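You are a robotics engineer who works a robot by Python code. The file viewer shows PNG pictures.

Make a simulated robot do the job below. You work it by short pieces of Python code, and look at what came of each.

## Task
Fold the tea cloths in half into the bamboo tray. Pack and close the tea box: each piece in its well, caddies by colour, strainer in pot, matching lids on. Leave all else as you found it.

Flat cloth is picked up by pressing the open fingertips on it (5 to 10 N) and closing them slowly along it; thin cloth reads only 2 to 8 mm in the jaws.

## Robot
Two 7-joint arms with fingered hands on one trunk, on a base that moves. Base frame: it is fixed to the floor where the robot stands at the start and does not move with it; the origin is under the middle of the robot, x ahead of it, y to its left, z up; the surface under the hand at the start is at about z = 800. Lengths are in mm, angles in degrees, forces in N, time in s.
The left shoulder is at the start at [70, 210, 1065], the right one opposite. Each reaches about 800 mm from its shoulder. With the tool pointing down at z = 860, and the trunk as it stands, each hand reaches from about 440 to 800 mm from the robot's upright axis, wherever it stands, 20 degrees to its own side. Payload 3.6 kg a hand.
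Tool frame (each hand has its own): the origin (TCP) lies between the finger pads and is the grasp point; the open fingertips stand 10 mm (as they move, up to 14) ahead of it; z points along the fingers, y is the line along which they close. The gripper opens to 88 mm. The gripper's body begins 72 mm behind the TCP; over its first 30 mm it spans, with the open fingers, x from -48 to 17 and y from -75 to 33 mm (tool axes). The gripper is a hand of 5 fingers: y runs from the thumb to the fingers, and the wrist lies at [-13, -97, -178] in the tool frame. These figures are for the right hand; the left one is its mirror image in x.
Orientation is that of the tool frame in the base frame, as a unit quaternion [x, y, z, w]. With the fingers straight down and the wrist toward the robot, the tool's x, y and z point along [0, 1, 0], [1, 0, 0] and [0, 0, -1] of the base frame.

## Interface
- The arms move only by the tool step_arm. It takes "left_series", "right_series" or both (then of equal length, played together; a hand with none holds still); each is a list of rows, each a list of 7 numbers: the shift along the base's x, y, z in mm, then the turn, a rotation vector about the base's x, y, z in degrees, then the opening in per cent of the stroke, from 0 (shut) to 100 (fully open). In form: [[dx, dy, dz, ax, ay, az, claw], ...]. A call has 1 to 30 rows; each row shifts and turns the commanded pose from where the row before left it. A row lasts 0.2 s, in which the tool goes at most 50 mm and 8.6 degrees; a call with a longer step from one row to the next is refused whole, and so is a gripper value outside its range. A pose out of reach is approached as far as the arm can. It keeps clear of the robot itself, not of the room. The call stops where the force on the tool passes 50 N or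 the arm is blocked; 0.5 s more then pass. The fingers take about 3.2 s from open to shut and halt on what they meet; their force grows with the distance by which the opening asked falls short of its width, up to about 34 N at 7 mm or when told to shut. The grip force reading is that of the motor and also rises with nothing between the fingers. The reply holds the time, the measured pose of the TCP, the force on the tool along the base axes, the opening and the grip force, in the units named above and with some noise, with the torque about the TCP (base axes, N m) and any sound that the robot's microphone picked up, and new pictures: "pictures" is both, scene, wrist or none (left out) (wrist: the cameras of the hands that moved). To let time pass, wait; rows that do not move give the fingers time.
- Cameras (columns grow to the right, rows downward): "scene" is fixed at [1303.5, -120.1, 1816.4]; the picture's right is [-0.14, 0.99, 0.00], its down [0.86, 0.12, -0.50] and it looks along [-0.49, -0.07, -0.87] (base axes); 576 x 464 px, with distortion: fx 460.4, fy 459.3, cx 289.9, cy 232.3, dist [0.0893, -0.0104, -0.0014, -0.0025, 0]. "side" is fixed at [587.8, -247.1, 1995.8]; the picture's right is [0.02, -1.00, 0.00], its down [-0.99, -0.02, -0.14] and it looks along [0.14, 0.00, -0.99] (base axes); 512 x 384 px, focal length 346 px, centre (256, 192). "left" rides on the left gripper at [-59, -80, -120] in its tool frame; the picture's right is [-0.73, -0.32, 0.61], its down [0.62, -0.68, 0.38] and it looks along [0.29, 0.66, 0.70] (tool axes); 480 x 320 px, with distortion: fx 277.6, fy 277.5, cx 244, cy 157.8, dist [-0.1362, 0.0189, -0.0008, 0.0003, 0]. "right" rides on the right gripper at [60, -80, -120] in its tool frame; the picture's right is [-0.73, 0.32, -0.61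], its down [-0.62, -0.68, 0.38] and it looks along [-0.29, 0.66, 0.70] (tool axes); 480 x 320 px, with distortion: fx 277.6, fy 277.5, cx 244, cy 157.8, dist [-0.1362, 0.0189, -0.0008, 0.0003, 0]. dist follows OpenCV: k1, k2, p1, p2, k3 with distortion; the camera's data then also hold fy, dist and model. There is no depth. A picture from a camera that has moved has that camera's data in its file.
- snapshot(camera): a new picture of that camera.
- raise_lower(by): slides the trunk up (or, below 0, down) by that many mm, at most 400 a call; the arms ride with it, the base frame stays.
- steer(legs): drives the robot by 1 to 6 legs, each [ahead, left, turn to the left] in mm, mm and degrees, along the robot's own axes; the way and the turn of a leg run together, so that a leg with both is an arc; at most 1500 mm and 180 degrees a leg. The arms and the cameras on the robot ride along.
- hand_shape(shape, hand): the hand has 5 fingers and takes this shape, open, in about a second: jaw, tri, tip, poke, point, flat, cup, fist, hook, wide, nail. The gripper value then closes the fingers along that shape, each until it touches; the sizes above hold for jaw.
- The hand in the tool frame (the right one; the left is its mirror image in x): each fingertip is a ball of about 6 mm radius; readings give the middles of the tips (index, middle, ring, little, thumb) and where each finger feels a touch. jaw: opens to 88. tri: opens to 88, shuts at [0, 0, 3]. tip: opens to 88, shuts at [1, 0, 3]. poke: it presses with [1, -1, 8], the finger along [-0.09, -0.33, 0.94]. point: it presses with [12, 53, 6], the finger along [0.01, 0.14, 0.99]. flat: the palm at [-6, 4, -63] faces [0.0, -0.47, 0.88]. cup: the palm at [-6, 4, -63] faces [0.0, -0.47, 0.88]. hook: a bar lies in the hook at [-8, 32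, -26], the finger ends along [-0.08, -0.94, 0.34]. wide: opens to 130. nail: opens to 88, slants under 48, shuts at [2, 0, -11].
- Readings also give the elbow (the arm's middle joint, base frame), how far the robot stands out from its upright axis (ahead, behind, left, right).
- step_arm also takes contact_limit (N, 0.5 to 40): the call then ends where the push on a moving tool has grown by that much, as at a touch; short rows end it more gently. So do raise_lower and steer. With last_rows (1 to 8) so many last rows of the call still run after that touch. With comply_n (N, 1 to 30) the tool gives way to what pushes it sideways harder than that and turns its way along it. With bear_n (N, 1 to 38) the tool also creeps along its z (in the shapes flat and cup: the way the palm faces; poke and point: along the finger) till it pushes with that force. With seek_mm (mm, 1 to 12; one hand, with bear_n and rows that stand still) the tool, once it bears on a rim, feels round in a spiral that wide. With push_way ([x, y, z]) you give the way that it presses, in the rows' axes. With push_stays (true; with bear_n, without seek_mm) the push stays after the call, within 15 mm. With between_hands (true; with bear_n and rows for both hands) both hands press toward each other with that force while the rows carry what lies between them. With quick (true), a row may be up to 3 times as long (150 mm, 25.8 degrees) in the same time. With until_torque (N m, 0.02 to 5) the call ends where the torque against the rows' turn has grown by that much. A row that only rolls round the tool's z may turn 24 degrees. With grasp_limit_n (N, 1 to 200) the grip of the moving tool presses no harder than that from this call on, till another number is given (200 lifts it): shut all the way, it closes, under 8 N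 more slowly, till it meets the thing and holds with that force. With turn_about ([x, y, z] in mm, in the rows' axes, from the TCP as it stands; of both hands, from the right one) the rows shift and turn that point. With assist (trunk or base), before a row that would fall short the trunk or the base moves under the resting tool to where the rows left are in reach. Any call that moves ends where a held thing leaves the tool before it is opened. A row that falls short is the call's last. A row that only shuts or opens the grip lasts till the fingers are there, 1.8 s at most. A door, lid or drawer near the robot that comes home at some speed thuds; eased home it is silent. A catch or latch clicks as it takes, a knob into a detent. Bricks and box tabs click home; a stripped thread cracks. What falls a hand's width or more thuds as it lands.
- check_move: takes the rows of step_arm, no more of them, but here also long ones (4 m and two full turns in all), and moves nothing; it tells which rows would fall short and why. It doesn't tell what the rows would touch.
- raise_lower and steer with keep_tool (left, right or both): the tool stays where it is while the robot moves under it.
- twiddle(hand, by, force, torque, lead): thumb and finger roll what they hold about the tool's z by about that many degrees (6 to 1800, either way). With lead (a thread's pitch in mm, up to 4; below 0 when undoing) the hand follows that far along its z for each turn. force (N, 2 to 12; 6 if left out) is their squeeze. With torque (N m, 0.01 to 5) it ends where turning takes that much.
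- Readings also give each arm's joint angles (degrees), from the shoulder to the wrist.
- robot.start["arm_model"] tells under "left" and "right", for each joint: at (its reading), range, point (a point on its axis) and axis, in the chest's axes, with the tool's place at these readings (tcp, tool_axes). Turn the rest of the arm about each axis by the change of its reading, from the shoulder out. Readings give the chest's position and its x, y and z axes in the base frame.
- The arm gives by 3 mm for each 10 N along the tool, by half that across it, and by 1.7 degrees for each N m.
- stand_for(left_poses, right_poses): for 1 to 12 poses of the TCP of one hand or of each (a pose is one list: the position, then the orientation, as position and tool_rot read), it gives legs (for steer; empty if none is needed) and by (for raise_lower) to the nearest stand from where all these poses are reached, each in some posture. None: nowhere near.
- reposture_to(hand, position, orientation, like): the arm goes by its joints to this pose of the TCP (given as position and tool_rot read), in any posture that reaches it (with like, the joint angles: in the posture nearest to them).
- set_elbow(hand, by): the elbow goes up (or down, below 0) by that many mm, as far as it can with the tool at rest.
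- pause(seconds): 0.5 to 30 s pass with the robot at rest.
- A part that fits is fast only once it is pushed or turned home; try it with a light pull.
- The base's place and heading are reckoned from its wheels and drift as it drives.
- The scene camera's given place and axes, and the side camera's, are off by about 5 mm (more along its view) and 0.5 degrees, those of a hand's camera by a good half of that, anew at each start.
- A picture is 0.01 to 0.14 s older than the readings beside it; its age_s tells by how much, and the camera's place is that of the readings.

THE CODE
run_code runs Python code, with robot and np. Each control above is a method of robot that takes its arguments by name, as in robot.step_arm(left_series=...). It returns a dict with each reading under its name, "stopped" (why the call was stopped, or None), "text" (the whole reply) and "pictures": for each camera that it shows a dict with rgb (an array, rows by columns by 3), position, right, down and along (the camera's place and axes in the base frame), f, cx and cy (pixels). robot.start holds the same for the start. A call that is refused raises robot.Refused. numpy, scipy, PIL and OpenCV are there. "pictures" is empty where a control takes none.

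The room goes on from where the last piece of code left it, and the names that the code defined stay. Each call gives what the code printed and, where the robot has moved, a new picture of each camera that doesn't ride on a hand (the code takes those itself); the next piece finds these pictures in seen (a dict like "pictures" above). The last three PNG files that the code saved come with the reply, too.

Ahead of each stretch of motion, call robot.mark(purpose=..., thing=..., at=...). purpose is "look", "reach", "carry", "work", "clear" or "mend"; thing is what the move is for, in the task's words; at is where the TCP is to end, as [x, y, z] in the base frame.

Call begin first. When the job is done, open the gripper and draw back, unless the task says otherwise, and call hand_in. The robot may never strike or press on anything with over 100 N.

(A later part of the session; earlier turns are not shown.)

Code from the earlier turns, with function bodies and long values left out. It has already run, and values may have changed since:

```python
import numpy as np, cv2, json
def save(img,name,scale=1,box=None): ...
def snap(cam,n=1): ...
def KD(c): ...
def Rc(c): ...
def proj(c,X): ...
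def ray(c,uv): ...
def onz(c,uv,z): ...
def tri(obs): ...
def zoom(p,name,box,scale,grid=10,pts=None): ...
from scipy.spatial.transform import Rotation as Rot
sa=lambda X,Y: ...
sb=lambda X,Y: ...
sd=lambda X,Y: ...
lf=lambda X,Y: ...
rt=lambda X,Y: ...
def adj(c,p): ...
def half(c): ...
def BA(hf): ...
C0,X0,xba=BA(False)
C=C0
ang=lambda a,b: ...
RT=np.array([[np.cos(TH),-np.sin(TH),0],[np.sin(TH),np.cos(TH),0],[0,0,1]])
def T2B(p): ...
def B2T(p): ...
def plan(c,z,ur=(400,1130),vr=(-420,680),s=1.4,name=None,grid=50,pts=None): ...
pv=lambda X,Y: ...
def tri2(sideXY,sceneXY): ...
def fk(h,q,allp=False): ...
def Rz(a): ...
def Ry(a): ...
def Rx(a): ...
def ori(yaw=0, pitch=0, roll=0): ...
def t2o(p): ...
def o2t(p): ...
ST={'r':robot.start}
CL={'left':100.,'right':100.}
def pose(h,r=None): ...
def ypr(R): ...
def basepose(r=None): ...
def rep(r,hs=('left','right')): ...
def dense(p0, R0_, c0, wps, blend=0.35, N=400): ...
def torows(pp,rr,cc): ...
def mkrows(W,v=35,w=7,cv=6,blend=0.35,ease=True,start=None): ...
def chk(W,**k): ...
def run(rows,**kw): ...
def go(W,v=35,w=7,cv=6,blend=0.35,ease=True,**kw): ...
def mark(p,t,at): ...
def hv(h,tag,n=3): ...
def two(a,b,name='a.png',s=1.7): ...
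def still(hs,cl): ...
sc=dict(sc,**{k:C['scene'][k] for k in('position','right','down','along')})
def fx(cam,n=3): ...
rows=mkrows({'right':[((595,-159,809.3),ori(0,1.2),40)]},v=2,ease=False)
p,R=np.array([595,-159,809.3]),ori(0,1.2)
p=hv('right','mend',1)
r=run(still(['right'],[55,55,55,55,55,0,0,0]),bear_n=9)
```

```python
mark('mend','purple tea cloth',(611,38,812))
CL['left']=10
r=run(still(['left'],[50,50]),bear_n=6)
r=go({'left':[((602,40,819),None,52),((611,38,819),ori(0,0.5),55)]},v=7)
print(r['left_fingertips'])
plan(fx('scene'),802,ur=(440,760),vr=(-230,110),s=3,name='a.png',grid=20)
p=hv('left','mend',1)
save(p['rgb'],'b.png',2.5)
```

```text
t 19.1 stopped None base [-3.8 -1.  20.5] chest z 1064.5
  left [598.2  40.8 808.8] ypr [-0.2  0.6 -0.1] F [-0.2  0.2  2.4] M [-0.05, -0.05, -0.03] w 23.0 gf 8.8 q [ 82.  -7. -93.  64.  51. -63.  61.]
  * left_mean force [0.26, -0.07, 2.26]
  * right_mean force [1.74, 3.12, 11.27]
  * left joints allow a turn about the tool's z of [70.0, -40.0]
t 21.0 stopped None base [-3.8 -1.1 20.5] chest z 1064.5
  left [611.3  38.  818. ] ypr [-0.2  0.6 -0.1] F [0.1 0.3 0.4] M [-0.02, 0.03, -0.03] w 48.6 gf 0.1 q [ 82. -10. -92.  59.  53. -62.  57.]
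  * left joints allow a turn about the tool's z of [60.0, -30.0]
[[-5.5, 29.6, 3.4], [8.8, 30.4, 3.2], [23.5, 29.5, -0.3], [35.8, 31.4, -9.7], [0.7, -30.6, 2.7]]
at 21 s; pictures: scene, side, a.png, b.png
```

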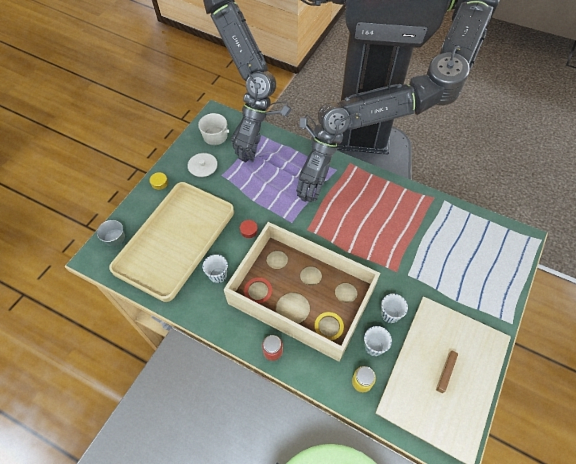

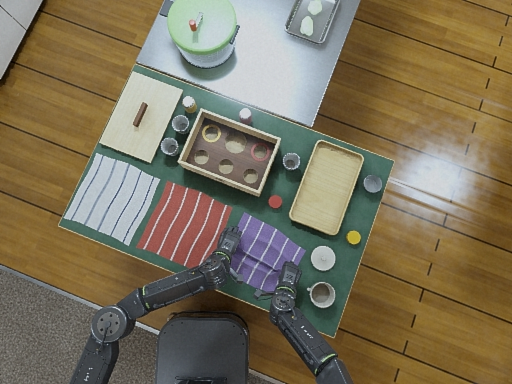

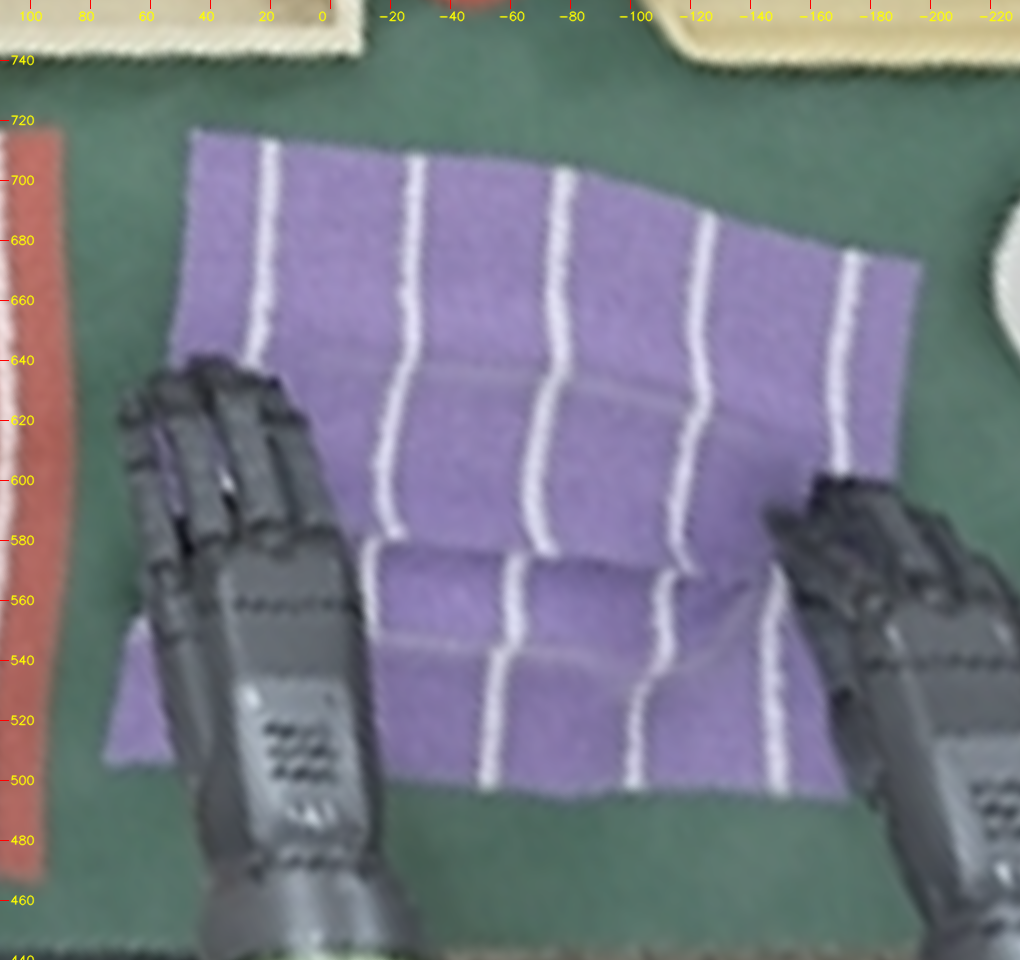

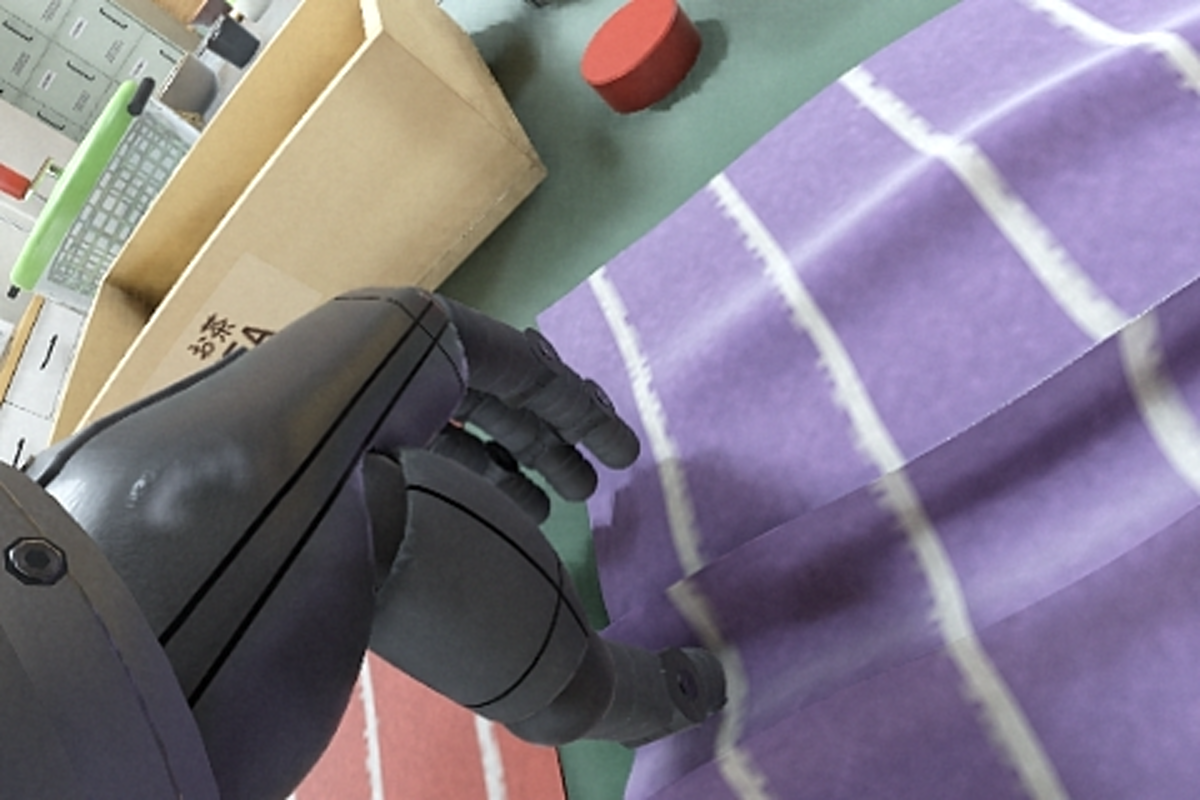

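```python
mark('work','purple tea cloth',(608,37,810))
r=go({'left':[((608,37,812),ori(0,0.3),42)]},v=4)
r=run(still(['left'],[42,42,42,42,42,0,0,0]),bear_n=9); print(r['left_fingertips'])
plan(fx('scene'),802,ur=(440,760),vr=(-230,110),s=3,name='a.png',grid=20)
two(hv('left','pinch1',1),hv('right','pinch1',1),'b.png')
```

```text
t 22.3 stopped None base [-3.8 -1.1 20.5] chest z 1064.5
  left [608.1  37.1 811.7] ypr [0.3 0.3 0.4] F [-0.1  0.4  0.5] M [-0.02, 0.01, -0.04] w 36.7 gf 0.1 q [ 82. -10. -92.  59.  52. -62.  58.]
  * left joints allow a turn about the tool's z of [60.0, -30.0]
t 27.0 stopped None base [-3.8 -1.1 20.5] chest z 1064.6
  left [607.7  37.5 810.8] ypr [0.2 0.7 0.2] F [-3.5  1.  12.3] M [-0.03, -0.09, 0.04] w 0.0 gf 34.1 q [ 81. -10. -92.  59.  51. -62.  58.]
  * left_mean force [-0.76, 0.44, 8.6]
  * right_mean force [3.68, 3.34, 11.03]
  * left joints allow a turn about the tool's z of [60.0, -30.0]
[[-5.4, 9.0, 4.0], [8.1, -12.7, -4.3], [23.7, -1.2, 1.1], [35.7, 0.0, -10.1], [-1.4, 2.3, -2.1]]
at 27 s; pictures: scene, side, a.png, b.png
```

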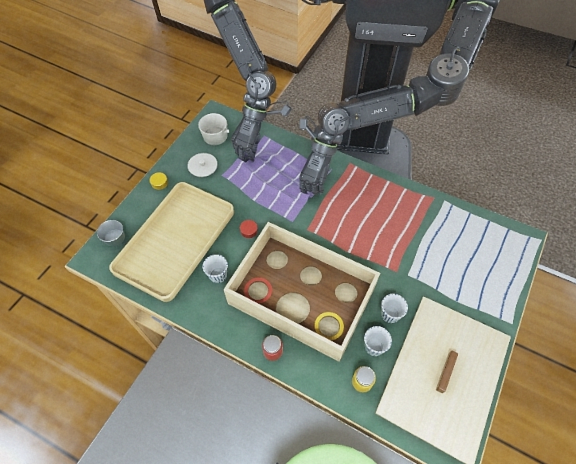

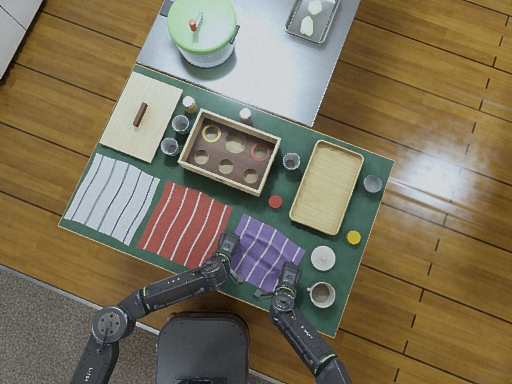

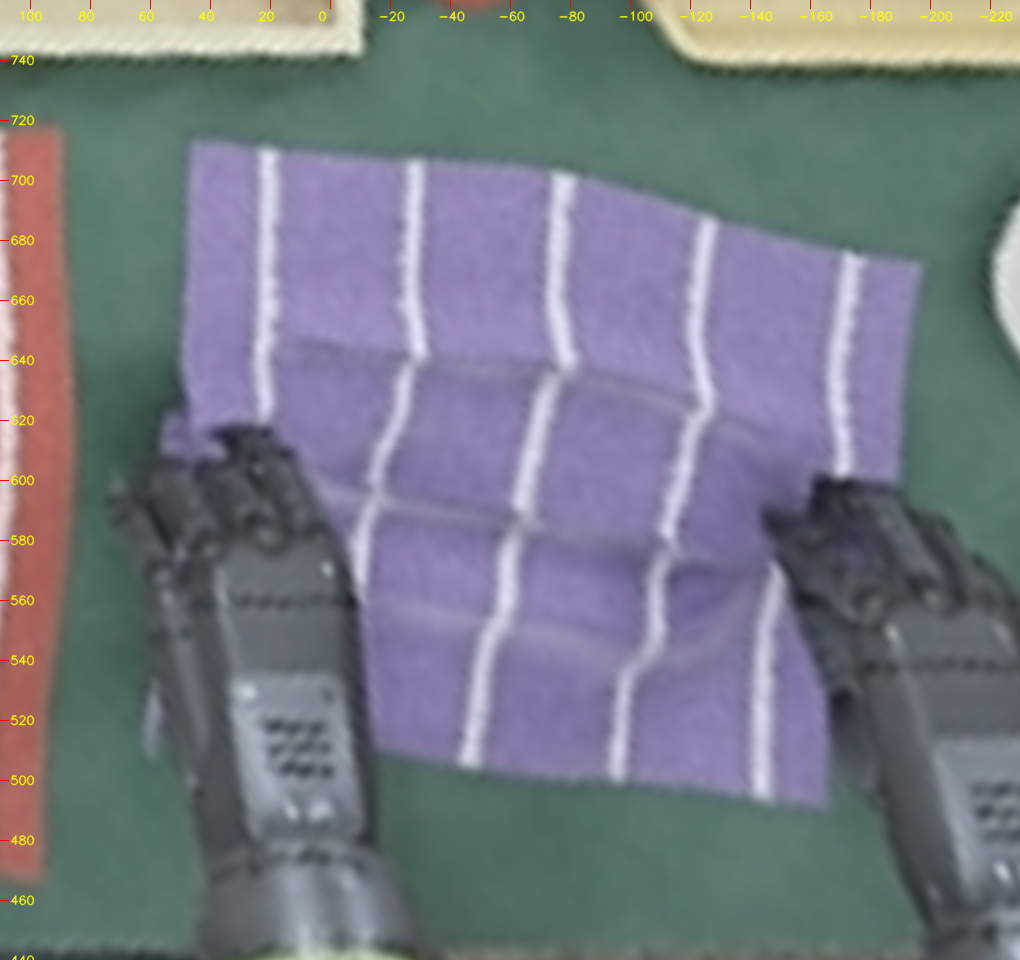

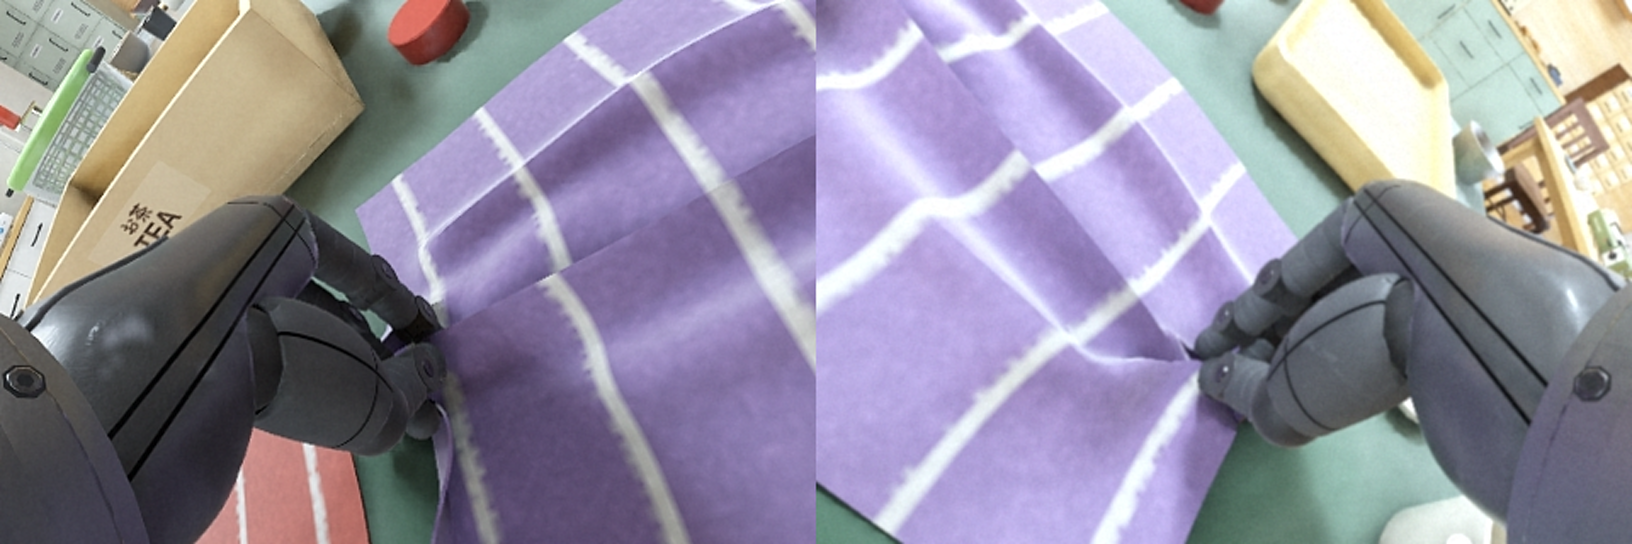

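```python
mark('carry','purple tea cloth',(598,-58,985))
r=go({'left':[((606,37.5,840),None,0),((598,38.5,985),ori(0),0)],'right':[((591,-154.5,840),None,0),((598,-155.5,985),ori(0),0)]},v=16)
print(r['left_fingertips'],r['right_fingertips'])
two(hv('left','hang',1),hv('right','hang',1),'b.png')
zoom(fx('scene'),'a.png',(190,60,370,240),6,20);
```

```text
t 30.6 stopped None base [-3.8 -1.1 20.5] chest z 1064.7
  left [599.   37.1 980.1] ypr [ 0.  -0.8  0.1] F [-0.1 -1.7  0. ] M [0.05, 0.02, -0.02] w 0.0 gf 33.3 q [103.  -9. -91.  61.  74. -71.  54.]
  right [ 598.3 -158.5  979.9] ypr [-0.1 -0.6 -0.1] F [0.4 1.3 0. ] M [0.05, 0.02, -0.01] w 0.0 gf 34.5 q [-16. 129.  12. 114.  86. -50.  68.]
  * left joints allow a turn about the tool's z of [70.0, -30.0]
  * right joints allow a turn about the tool's z of [60.0, -110.0]
[[-5.3, 10.5, 3.7], [8.1, -12.7, -4.3], [23.7, -1.2, 1.1], [35.7, 0.0, -10.1], [-1.1, 3.9, -3.3]] [[6.3, 3.4, 4.2], [-9.6, 2.6, 4.2], [-24.2, -1.3, -0.3], [-35.5, 0.0, -9.9], [1.4, -6.4, 1.9]]
at 32 s; pictures: scene, side, b.png, a.png
```

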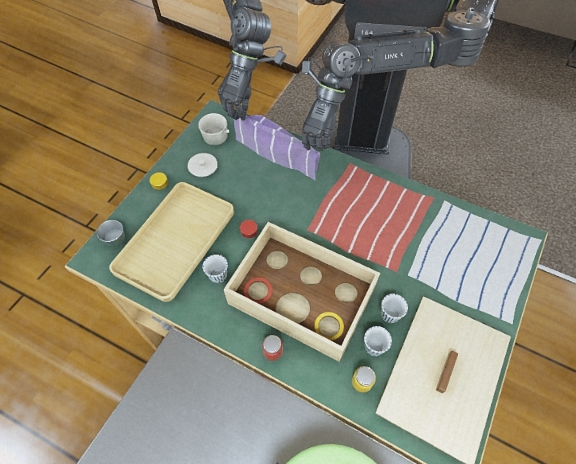

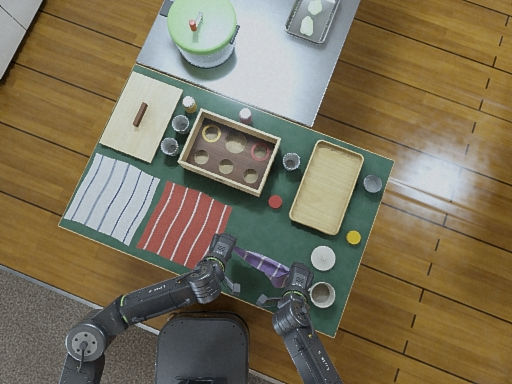

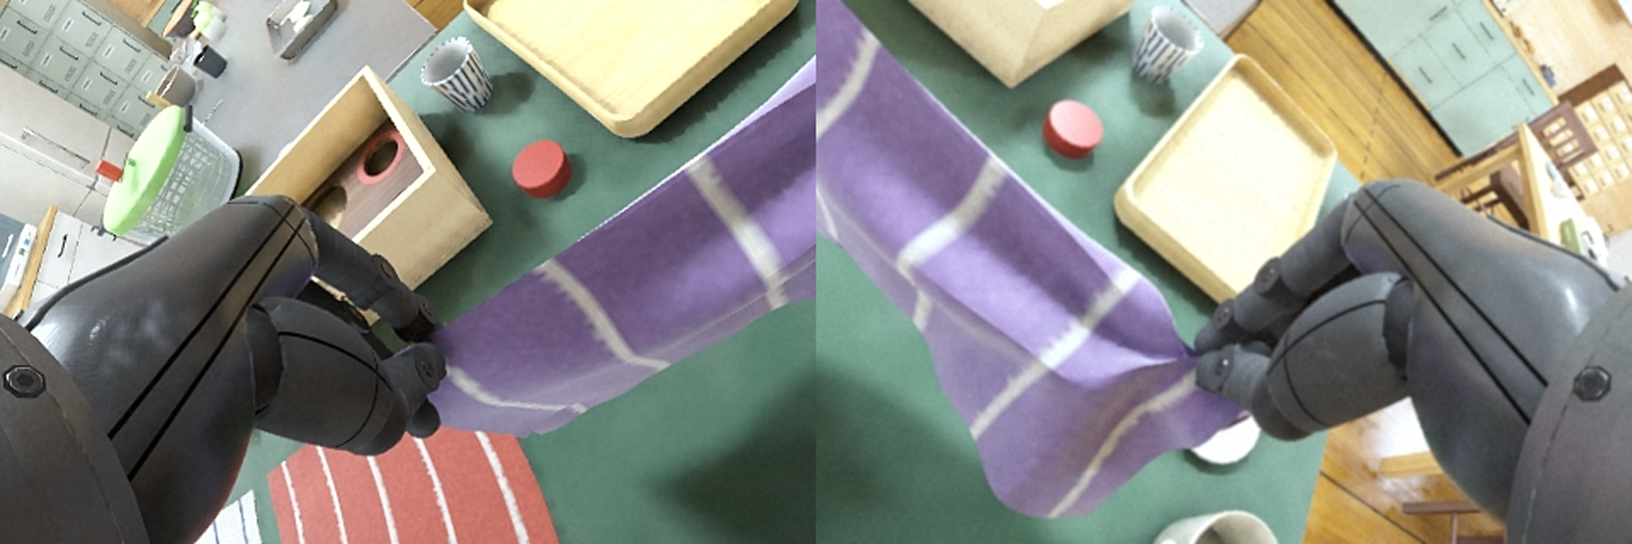

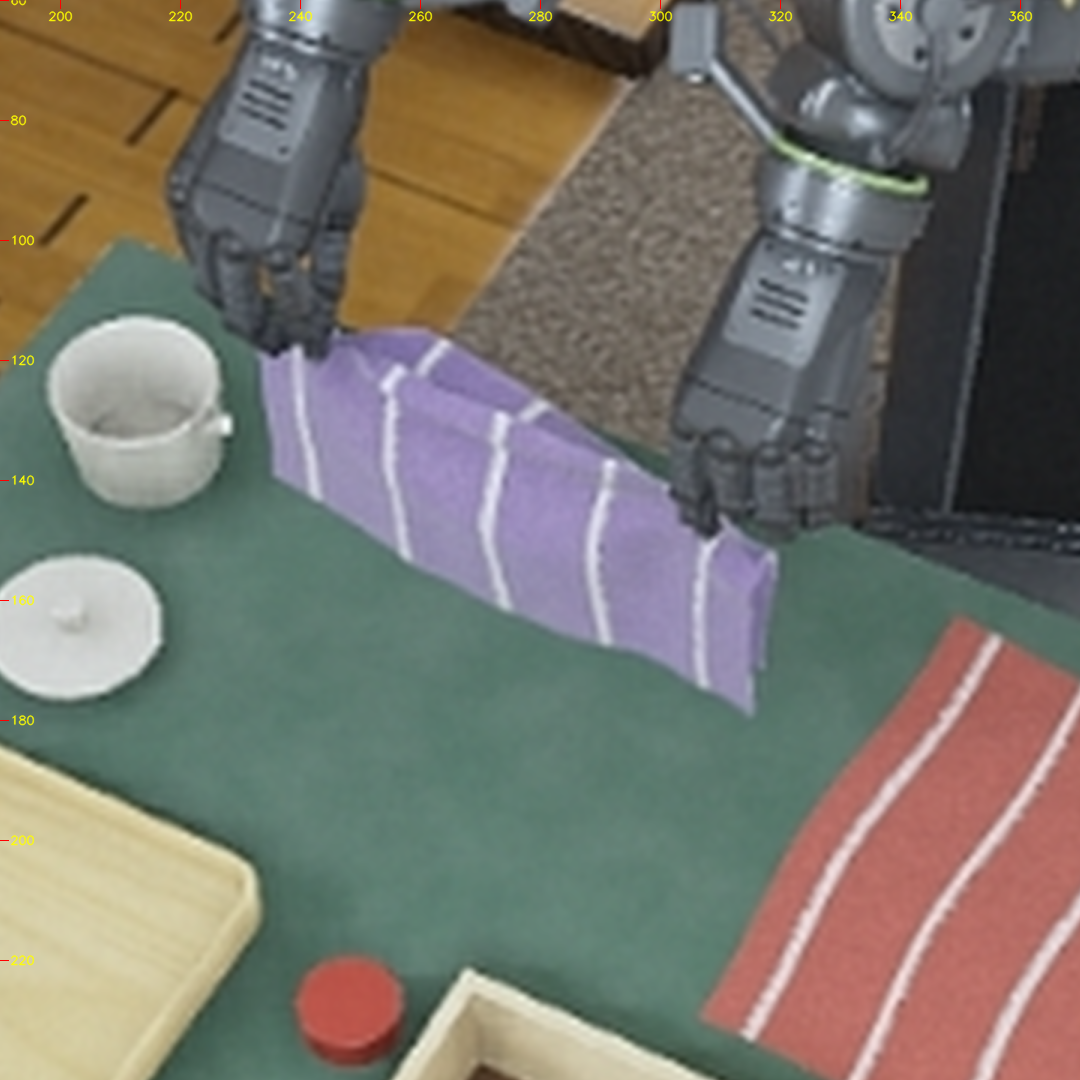

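```python
def onplane(c,uv,axis,val):
    d=ray(c,uv)@RT; p=B2T(c['position']); t=(val-p[axis])/d[:,axis]; return p+d*t[:,None]
z6=lambda X,Y:(190+X/6,60+Y/6)
print(onplane(C['scene'],[z6(753,716),z6(765,668),z6(707,690),z6(606,645),z6(508,610),z6(408,562),z6(320,502),z6(274,474),z6(776,556)],0,600).round())
# tray outline
for nm,cam in(('a.png','side'),('b.png','scene')):
    plan(C[cam],827,ur=(720,1080),vr=(-10*38,0),s=2.6,name=nm,grid=20)
def integ(st,leg,n=20):
    out=[];x,y,h=st
    for i in range(n):
        hm=np.radians(h+leg[2]/n/2)
        x+=(leg[0]*np.cos(hm)-leg[1]*np.sin(hm))/n;y+=(leg[0]*np.sin(hm)+leg[1]*np.cos(hm))/n;h+=leg[2]/n;out.append((x,y,h))
    return out
def leg(a,b):
    th=np.radians(b[2]-a[2]);d=np.array(b[:2],float)-np.array(a[:2],float)
    hm=np.radians((a[2]+b[2])/2);k=1 if abs(th)<1e-6 else (th/2)/np.sin(th/2)
    return [float(k*(d[0]*np.cos(hm)+d[1]*np.sin(hm))),float(k*(-d[0]*np.sin(hm)+d[1]*np.cos(hm))),float(b[2]-a[2])]
aa=np.radians(np.arange(0,360,3));OUT=np.stack([np.sign(np.cos(aa))*150+110*np.cos(aa),np.sign(np.sin(aa))*135+110*np.sin(aa)],1)
OUT=np.vstack([OUT,np.c_[np.full(9,260),np.linspace(-135,135,9)],np.c_[np.linspace(-150,150,9),np.full(9,245)],np.c_[np.linspace(-150,150,9),np.full(9,-245)]])
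def clear(st):
    P=OUT@Rz(st[2])[:2,:2].T+np.array(st[:2])
    def dbox(u0,u1,v0,v1): return np.min(np.hypot(np.maximum(0,np.maximum(u0-P[:,0],P[:,0]-u1)),np.maximum(0,np.maximum(v0-P[:,1],P[:,1]-v1))))
    return dbox(441,1081,-382,623),dbox(-2000,-600,-1600,-620)
def route(wps,st=None):
    st=basepose() if st is None else np.array(st,float);legs=[]
    for w in wps:
        l=leg(st,w);pts=integ(st,l);legs.append(l);print(np.round(l),'clear',np.min([clear(p) for p in pts],0).round());st=np.array(w,float)
    return legs
B=(620,-745,72)
legs=route([(5,-470,25),(330,-800,58),B])
# poses at the tray as seen from the present stand
def viastand(p,R,st):
    b=basepose();M=Rz(b[2]-st[2]);q=np.array(p,float)-[st[0],st[1],0]
    return M@q+[b[0],b[1],0],M@R
def chk_at(st,W,**k):
    return chk({h:[(*viastand(p,R,st),c) for p,R,c in w] for h,w in W.items()},**k)
chk_at(B,{h:[((u,-118,960),ori(90,0),0),((u,-118,915),ori(90,0),0),((u,-220,825),ori(90,18),0)] for h,u in(('left',801),('right',997))});
```

```text
[[ 600.   55.  855.]
 [ 600.   58.  891.]
 [ 600.   32.  860.]
 [ 600.  -17.  861.]
 [ 600.  -66.  857.]
 [ 600. -117.  861.]
 [ 600. -161.  877.]
 [ 600. -184.  883.]
 [ 600.   59.  963.]]
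[-173. -436.    4.] clear [141. 352.]
[  25. -469.   33.] clear [145. 350.]
[ 173. -240.   14.] clear [ 69. 642.]
16 rows: right hand would fall short: row 9, 10 (row 9: joint 1, 2 at its end (1 is at the shoulder); short by 22.0 mm and 3.0 degrees; another posture of the arm reaches the last pose; with assist the robot looks for a place from which the rows are in reach)
left fingertips at the last pose, as now bent (base frame): [[563.0, -9.0, 824.0], [536.0, -5.0, 824.0], [543.0, 14.0, 823.0], [537.0, 26.0, 834.0], [554.0, -7.0, 829.0]]
right fingertips at the last pose, as now bent (base frame): [[614.0, -188.0, 822.0], [618.0, -202.0, 821.0], [618.0, -217.0, 824.0], [620.0, -230.0, 834.0], [605.0, -195.0, 821.0]]
at 32 s; pictures: scene, side, a.png, b.png
```

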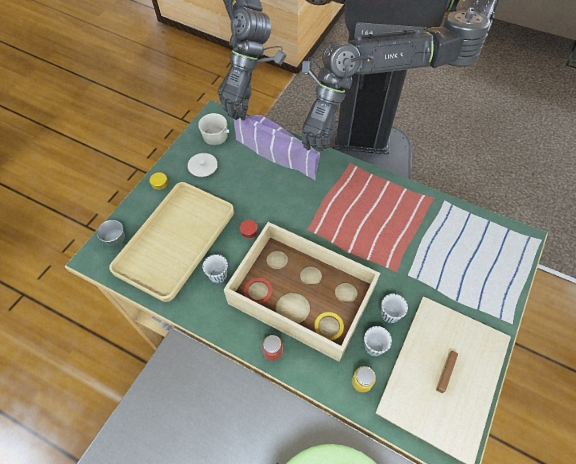

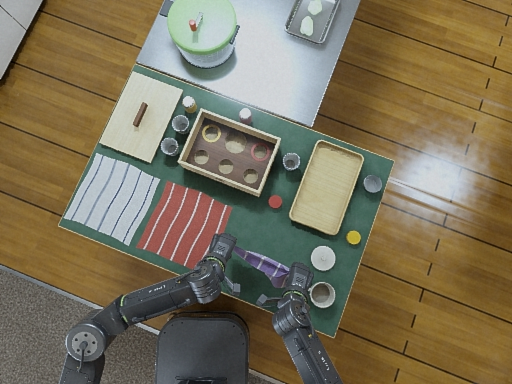

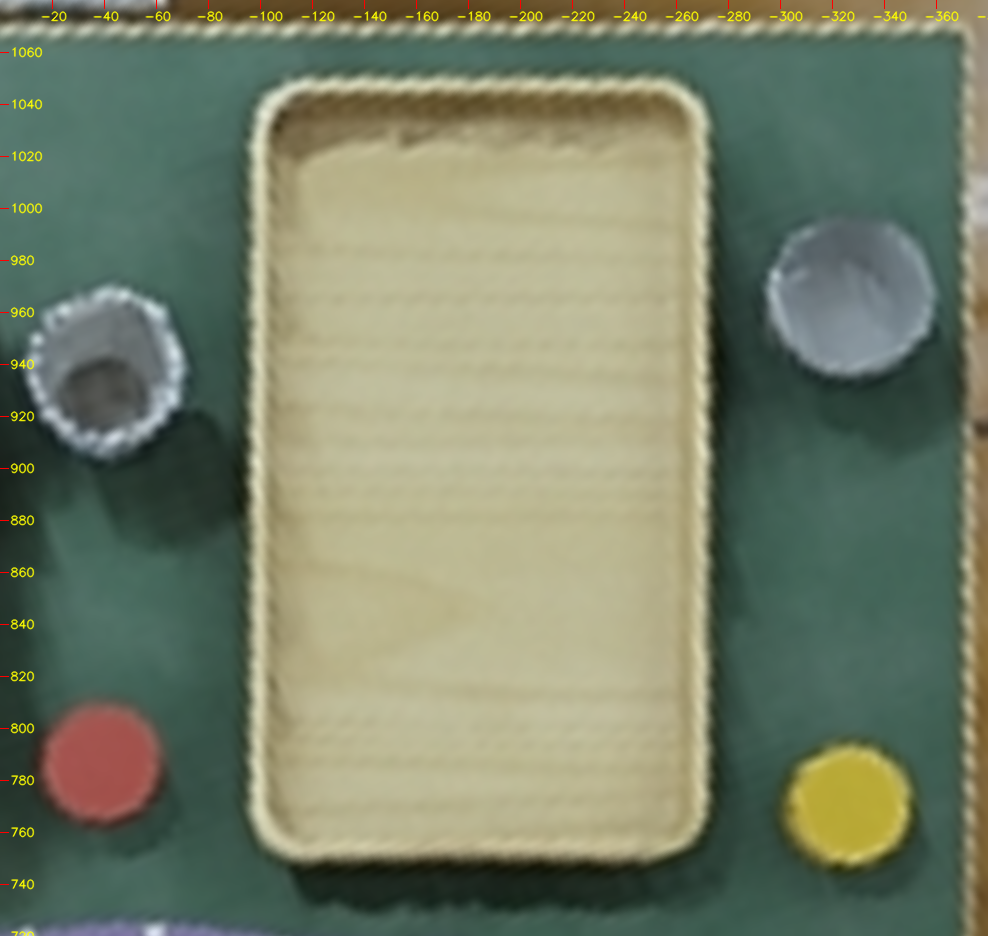

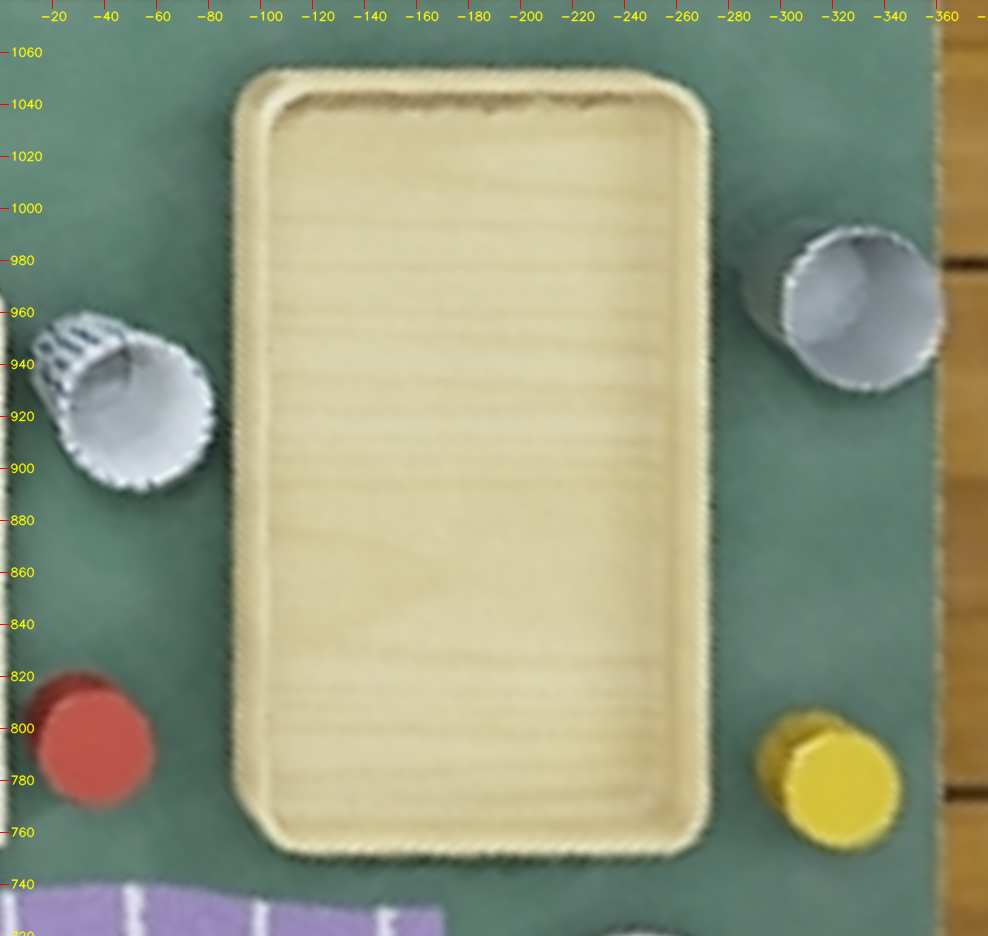

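```python
def lay(u0=801,u1=997,zf=825):
    return {h:[((u,-118,960),ori(90,0),0),((u,-118,915),ori(90,3),0),((u,-220,zf),ori(90,18),0),((u,-245,900),ori(90,18),0)] for h,u in(('left',u0),('right',u1))}
import io,contextlib
for B in [(640,-720,70),(680,-735,72),(700,-735,80),(720,-735,75),(780,-740,85),(680,-730,85),(650,-730,80),(760,-730,80)]:
    f=io.StringIO()
    with contextlib.redirect_stdout(f): chk_at(B,lay())
    print(B,np.round(clear(B)),f.getvalue().split('\nleft fing')[0])
```

```text
(640, -720, 70) [ 41. 952.] 18 rows: right hand would fall short: row 9, 10 (row 9: joint 1, 2 at its end (1 is at the shoulder); short by 15.0 mm and 2.0 degrees; another posture of the arm reaches the last pose; with assist the robot looks for a place from which the rows are in reach)
(680, -735, 72) [ 59. 995.] 18 rows: right hand would fall short: row 9, 10 (row 9: joint 1, 2 at its end (1 is at the shoulder); short by 18.0 mm and 2.0 degrees; another posture of the arm reaches the last pose; with assist the robot looks for a place from which the rows are in reach)
(700, -735, 80) [  72. 1031.] 16 rows: every row is in reach
(720, -735, 75) [  63. 1041.] 18 rows: right hand would fall short: row 9, 10 (row 9: joint 1, 2 at its end (1 is at the shoulder); short by 11.0 mm and 1.0 degrees; another posture of the arm reaches the last pose; with assist the robot looks for a place from which the rows are in reach)
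(780, -740, 85) [  87. 1122.] 16 rows: every row is in reach
(680, -730, 85) [  77. 1022.] 14 rows: every row is in reach
(650, -730, 80) [ 67. 981.] 15 rows: every row is in reach
(760, -730, 80) [  67. 1091.] 17 rows: right hand would fall short: row 9 (row 9: joint 1, 2 at its end (1 is at the shoulder); short by 8.0 mm and 1.0 degrees; another posture of the arm reaches the last pose; with assist the robot looks for a place from which the rows are in reach)
at 32 s; pictures: scene, side
```

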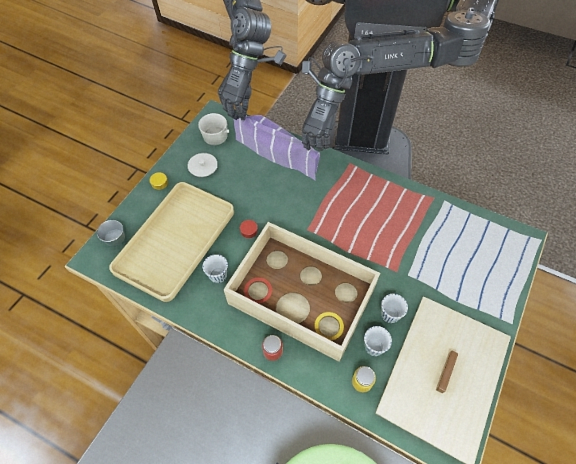

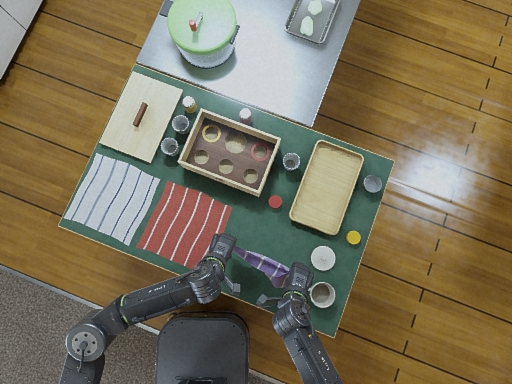

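```python
B=(650,-750,88)
chk_at(B,lay())
W={h:[(*viastand((u,-122,1015),ori(90,4),B),0)] for h,u in(('left',802),('right',998))}
mark('carry','purple tea cloth',(900,-122,1015))
r=go(W,v=16,w=4)
legs=route([(5,-470,28),(360,-810,72),B])
r=rep(robot.steer(legs=legs))
```

```text
13 rows: every row is in reach
left fingertips at the last pose, as now bent (base frame): [[517.0, -136.0, 899.0], [492.0, -125.0, 899.0], [504.0, -108.0, 898.0], [502.0, -95.0, 909.0], [509.0, -132.0, 904.0]]
right fingertips at the last pose, as now bent (base frame): [[517.0, -321.0, 896.0], [518.0, -336.0, 896.0], [513.0, -351.0, 899.0], [511.0, -364.0, 909.0], [507.0, -326.0, 896.0]]
t 34.6 stopped None base [-3.8 -1.1 20.5] chest z 1064.7
  left [ 634.8   98.9 1014.5] ypr [22.4  4.2  0.3] F [-0.1 -2.3 -1. ] M [0.05, -0.17, -0.01] w 0.0 gf 34.3 q [107. -11. -93.  50.  69. -78.  66.]
  right [ 709.3  -82.2 1014.5] ypr [22.4  3.9  0.3] F [-0.3  1.5 -0.4] M [0.03, -0.01, -0.02] w 0.0 gf 33.6 q [-42. 136.  35.  83. 108. -41.  26.]
  * left joints allow a turn about the tool's z of [80.0, -10.0]
  * right joints allow a turn about the tool's z of [60.0, -60.0]
[-185. -431.    8.] clear [141. 345.]
[ -33. -503.   44.] clear [151. 340.]
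[ 110. -276.   16.] clear [103. 692.]
t 42.5 stopped None base [ 653.7 -755.3   88.8] chest z 1064.7
  left [ 800.6 -130.  1013.9] ypr [90.3  4.4 -0.1] F [ 1.3  0.  -0.3] M [-0.01, 0.0, -0.04] w 0.0 gf 34.5 q [107. -11. -93.  50.  69. -77.  66.]
  right [ 996.5 -128.6 1013.6] ypr [90.4  3.9  0.3] F [-1.9  0.3  0.4] M [-0.08, -0.05, -0.06] w 0.0 gf 34.1 q [-42. 136.  35.  83. 108. -41.  26.]
at 43 s; pictures: scene, side
```

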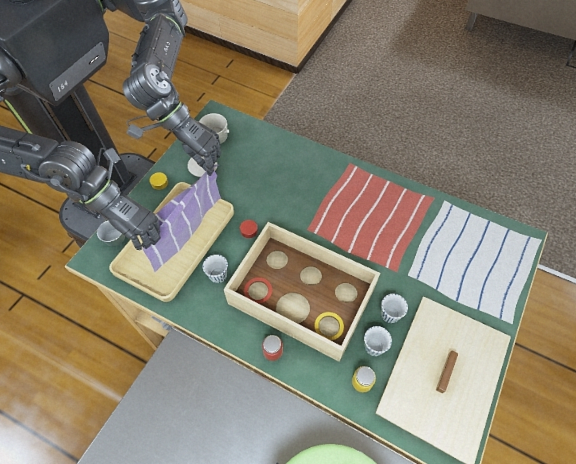

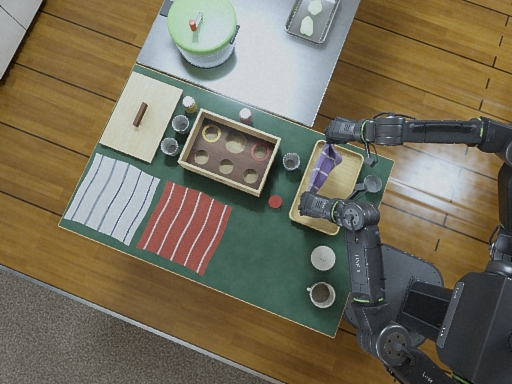

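```python
# mount corrections of the hand cameras, in tool axes
MNT={}
for i,h in((2,'left'),(3,'right')):
    Rt=Rot.from_quat(robot.start[h+'_tool_rot']).as_matrix()
    MNT[h]=np.r_[Rt.T@xba[6*i:6*i+3],Rt.T@xba[6*i+3:6*i+6]]
print(MNT)
def camT(p,mnt=None,Gx=None):
    # camera in the frame used by proj(): true base frame
    h=p['hand']; m=MNT[h] if mnt is None else mnt; Gx=Gx or p['G']
    Rt=Rot.from_quat(p['st'][h+'_tool_rot']).as_matrix()
    c=adj(p,np.r_[Rt@m[:3],Rt@m[3:]])
    M=RT@Gx['R'].T
    c['position']=M@(c['position']-Gx['t'])
    for k in('right','down','along'): c[k]=M@c[k]
    return c
def seg(a,b,step=8):
    a=np.array(a,float);b=np.array(b,float);n=max(2,int(np.linalg.norm(b-a)/step));t=(np.arange(n)+.5)/n
    return a+(b-a)*t[:,None],np.tile((b-a)/np.linalg.norm(b-a),(n,1))
def circ(c,r,z,n=36,a0=0,a1=360):
    a=np.radians(a0+(a1-a0)*(np.arange(n)+.5)/n)
    return np.c_[c[0]+r*np.cos(a),c[1]+r*np.sin(a),np.full(n,z)],np.c_[-np.sin(a),np.cos(a),np.zeros(n)]
def rect(u0,u1,v0,v1,z,step=8,cut=0):
    L=[seg((u0+cut,v0,z),(u1-cut,v0,z),step),seg((u1,v0+cut,z),(u1,v1-cut,z),step),seg((u1-cut,v1,z),(u0+cut,v1,z),step),seg((u0,v1-cut,z),(u0,v0+cut,z),step)]
    return cat(L)
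def cat(L): return np.vstack([l[0] for l in L]),np.vstack([l[1] for l in L])
MOD={'boxtop':rect(785.5,981.5,19.2,304.8,884.5),'boxbot':rect(785.5,981.5,19.2,304.8,800.5),'tray':rect(750,1050,-273,-97,826,cut=22),
 'table':rect(441,1081,-381,623,800,15),'redlid':circ((787.6,-39.8),23,816.5),'yellid':circ((771.5,-329.2),23,817),'cup1':circ((930,-41.4),29.5,854),
 'strainer':circ((964,-325.7),30.5,836),'pot':circ((558.8,-287.8),40,851),'potlid':circ((669,-258.8),41,807),'wR':circ((929.3,71),32.5,828),'wY':circ((929.2,253.6),32.5,828)}
def overlay(c,name,keys_=None,s=3,box=None,extra=None):
    pts=[]
    for k in (keys_ if keys_ is not None else MOD): pts.append(MOD[k][0])
    if extra is not None: pts.append(np.array(extra,float).reshape(-1,3))
    X=T2B(np.vstack(pts)); d=(X-c['position']); ok=(d@c['along'])/np.linalg.norm(d,axis=1)>0.6
    H,W_=c['rgb'].shape[:2]
    return zoom(c,name,box or (0,0,W_,H),s,20,proj(c,X[ok]))
pl=hv('left','B1');pr=hv('right','B1')
overlay(camT(pl),'a.png');overlay(camT(pr),'b.png');
zoom(fx('scene'),'c.png',(80,130,260,310),6,20);
```

```text
{'left': array([-2.62608142,  2.09125894,  0.07305402, -0.29212549, -0.13987802,
       -0.13669965]), 'right': array([ 3.20893313, -4.75826587, -0.3486255 ,  0.01337306,  0.03911366,
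       -0.12082761])}
at 44 s; pictures: a.png, b.png, c.png
```

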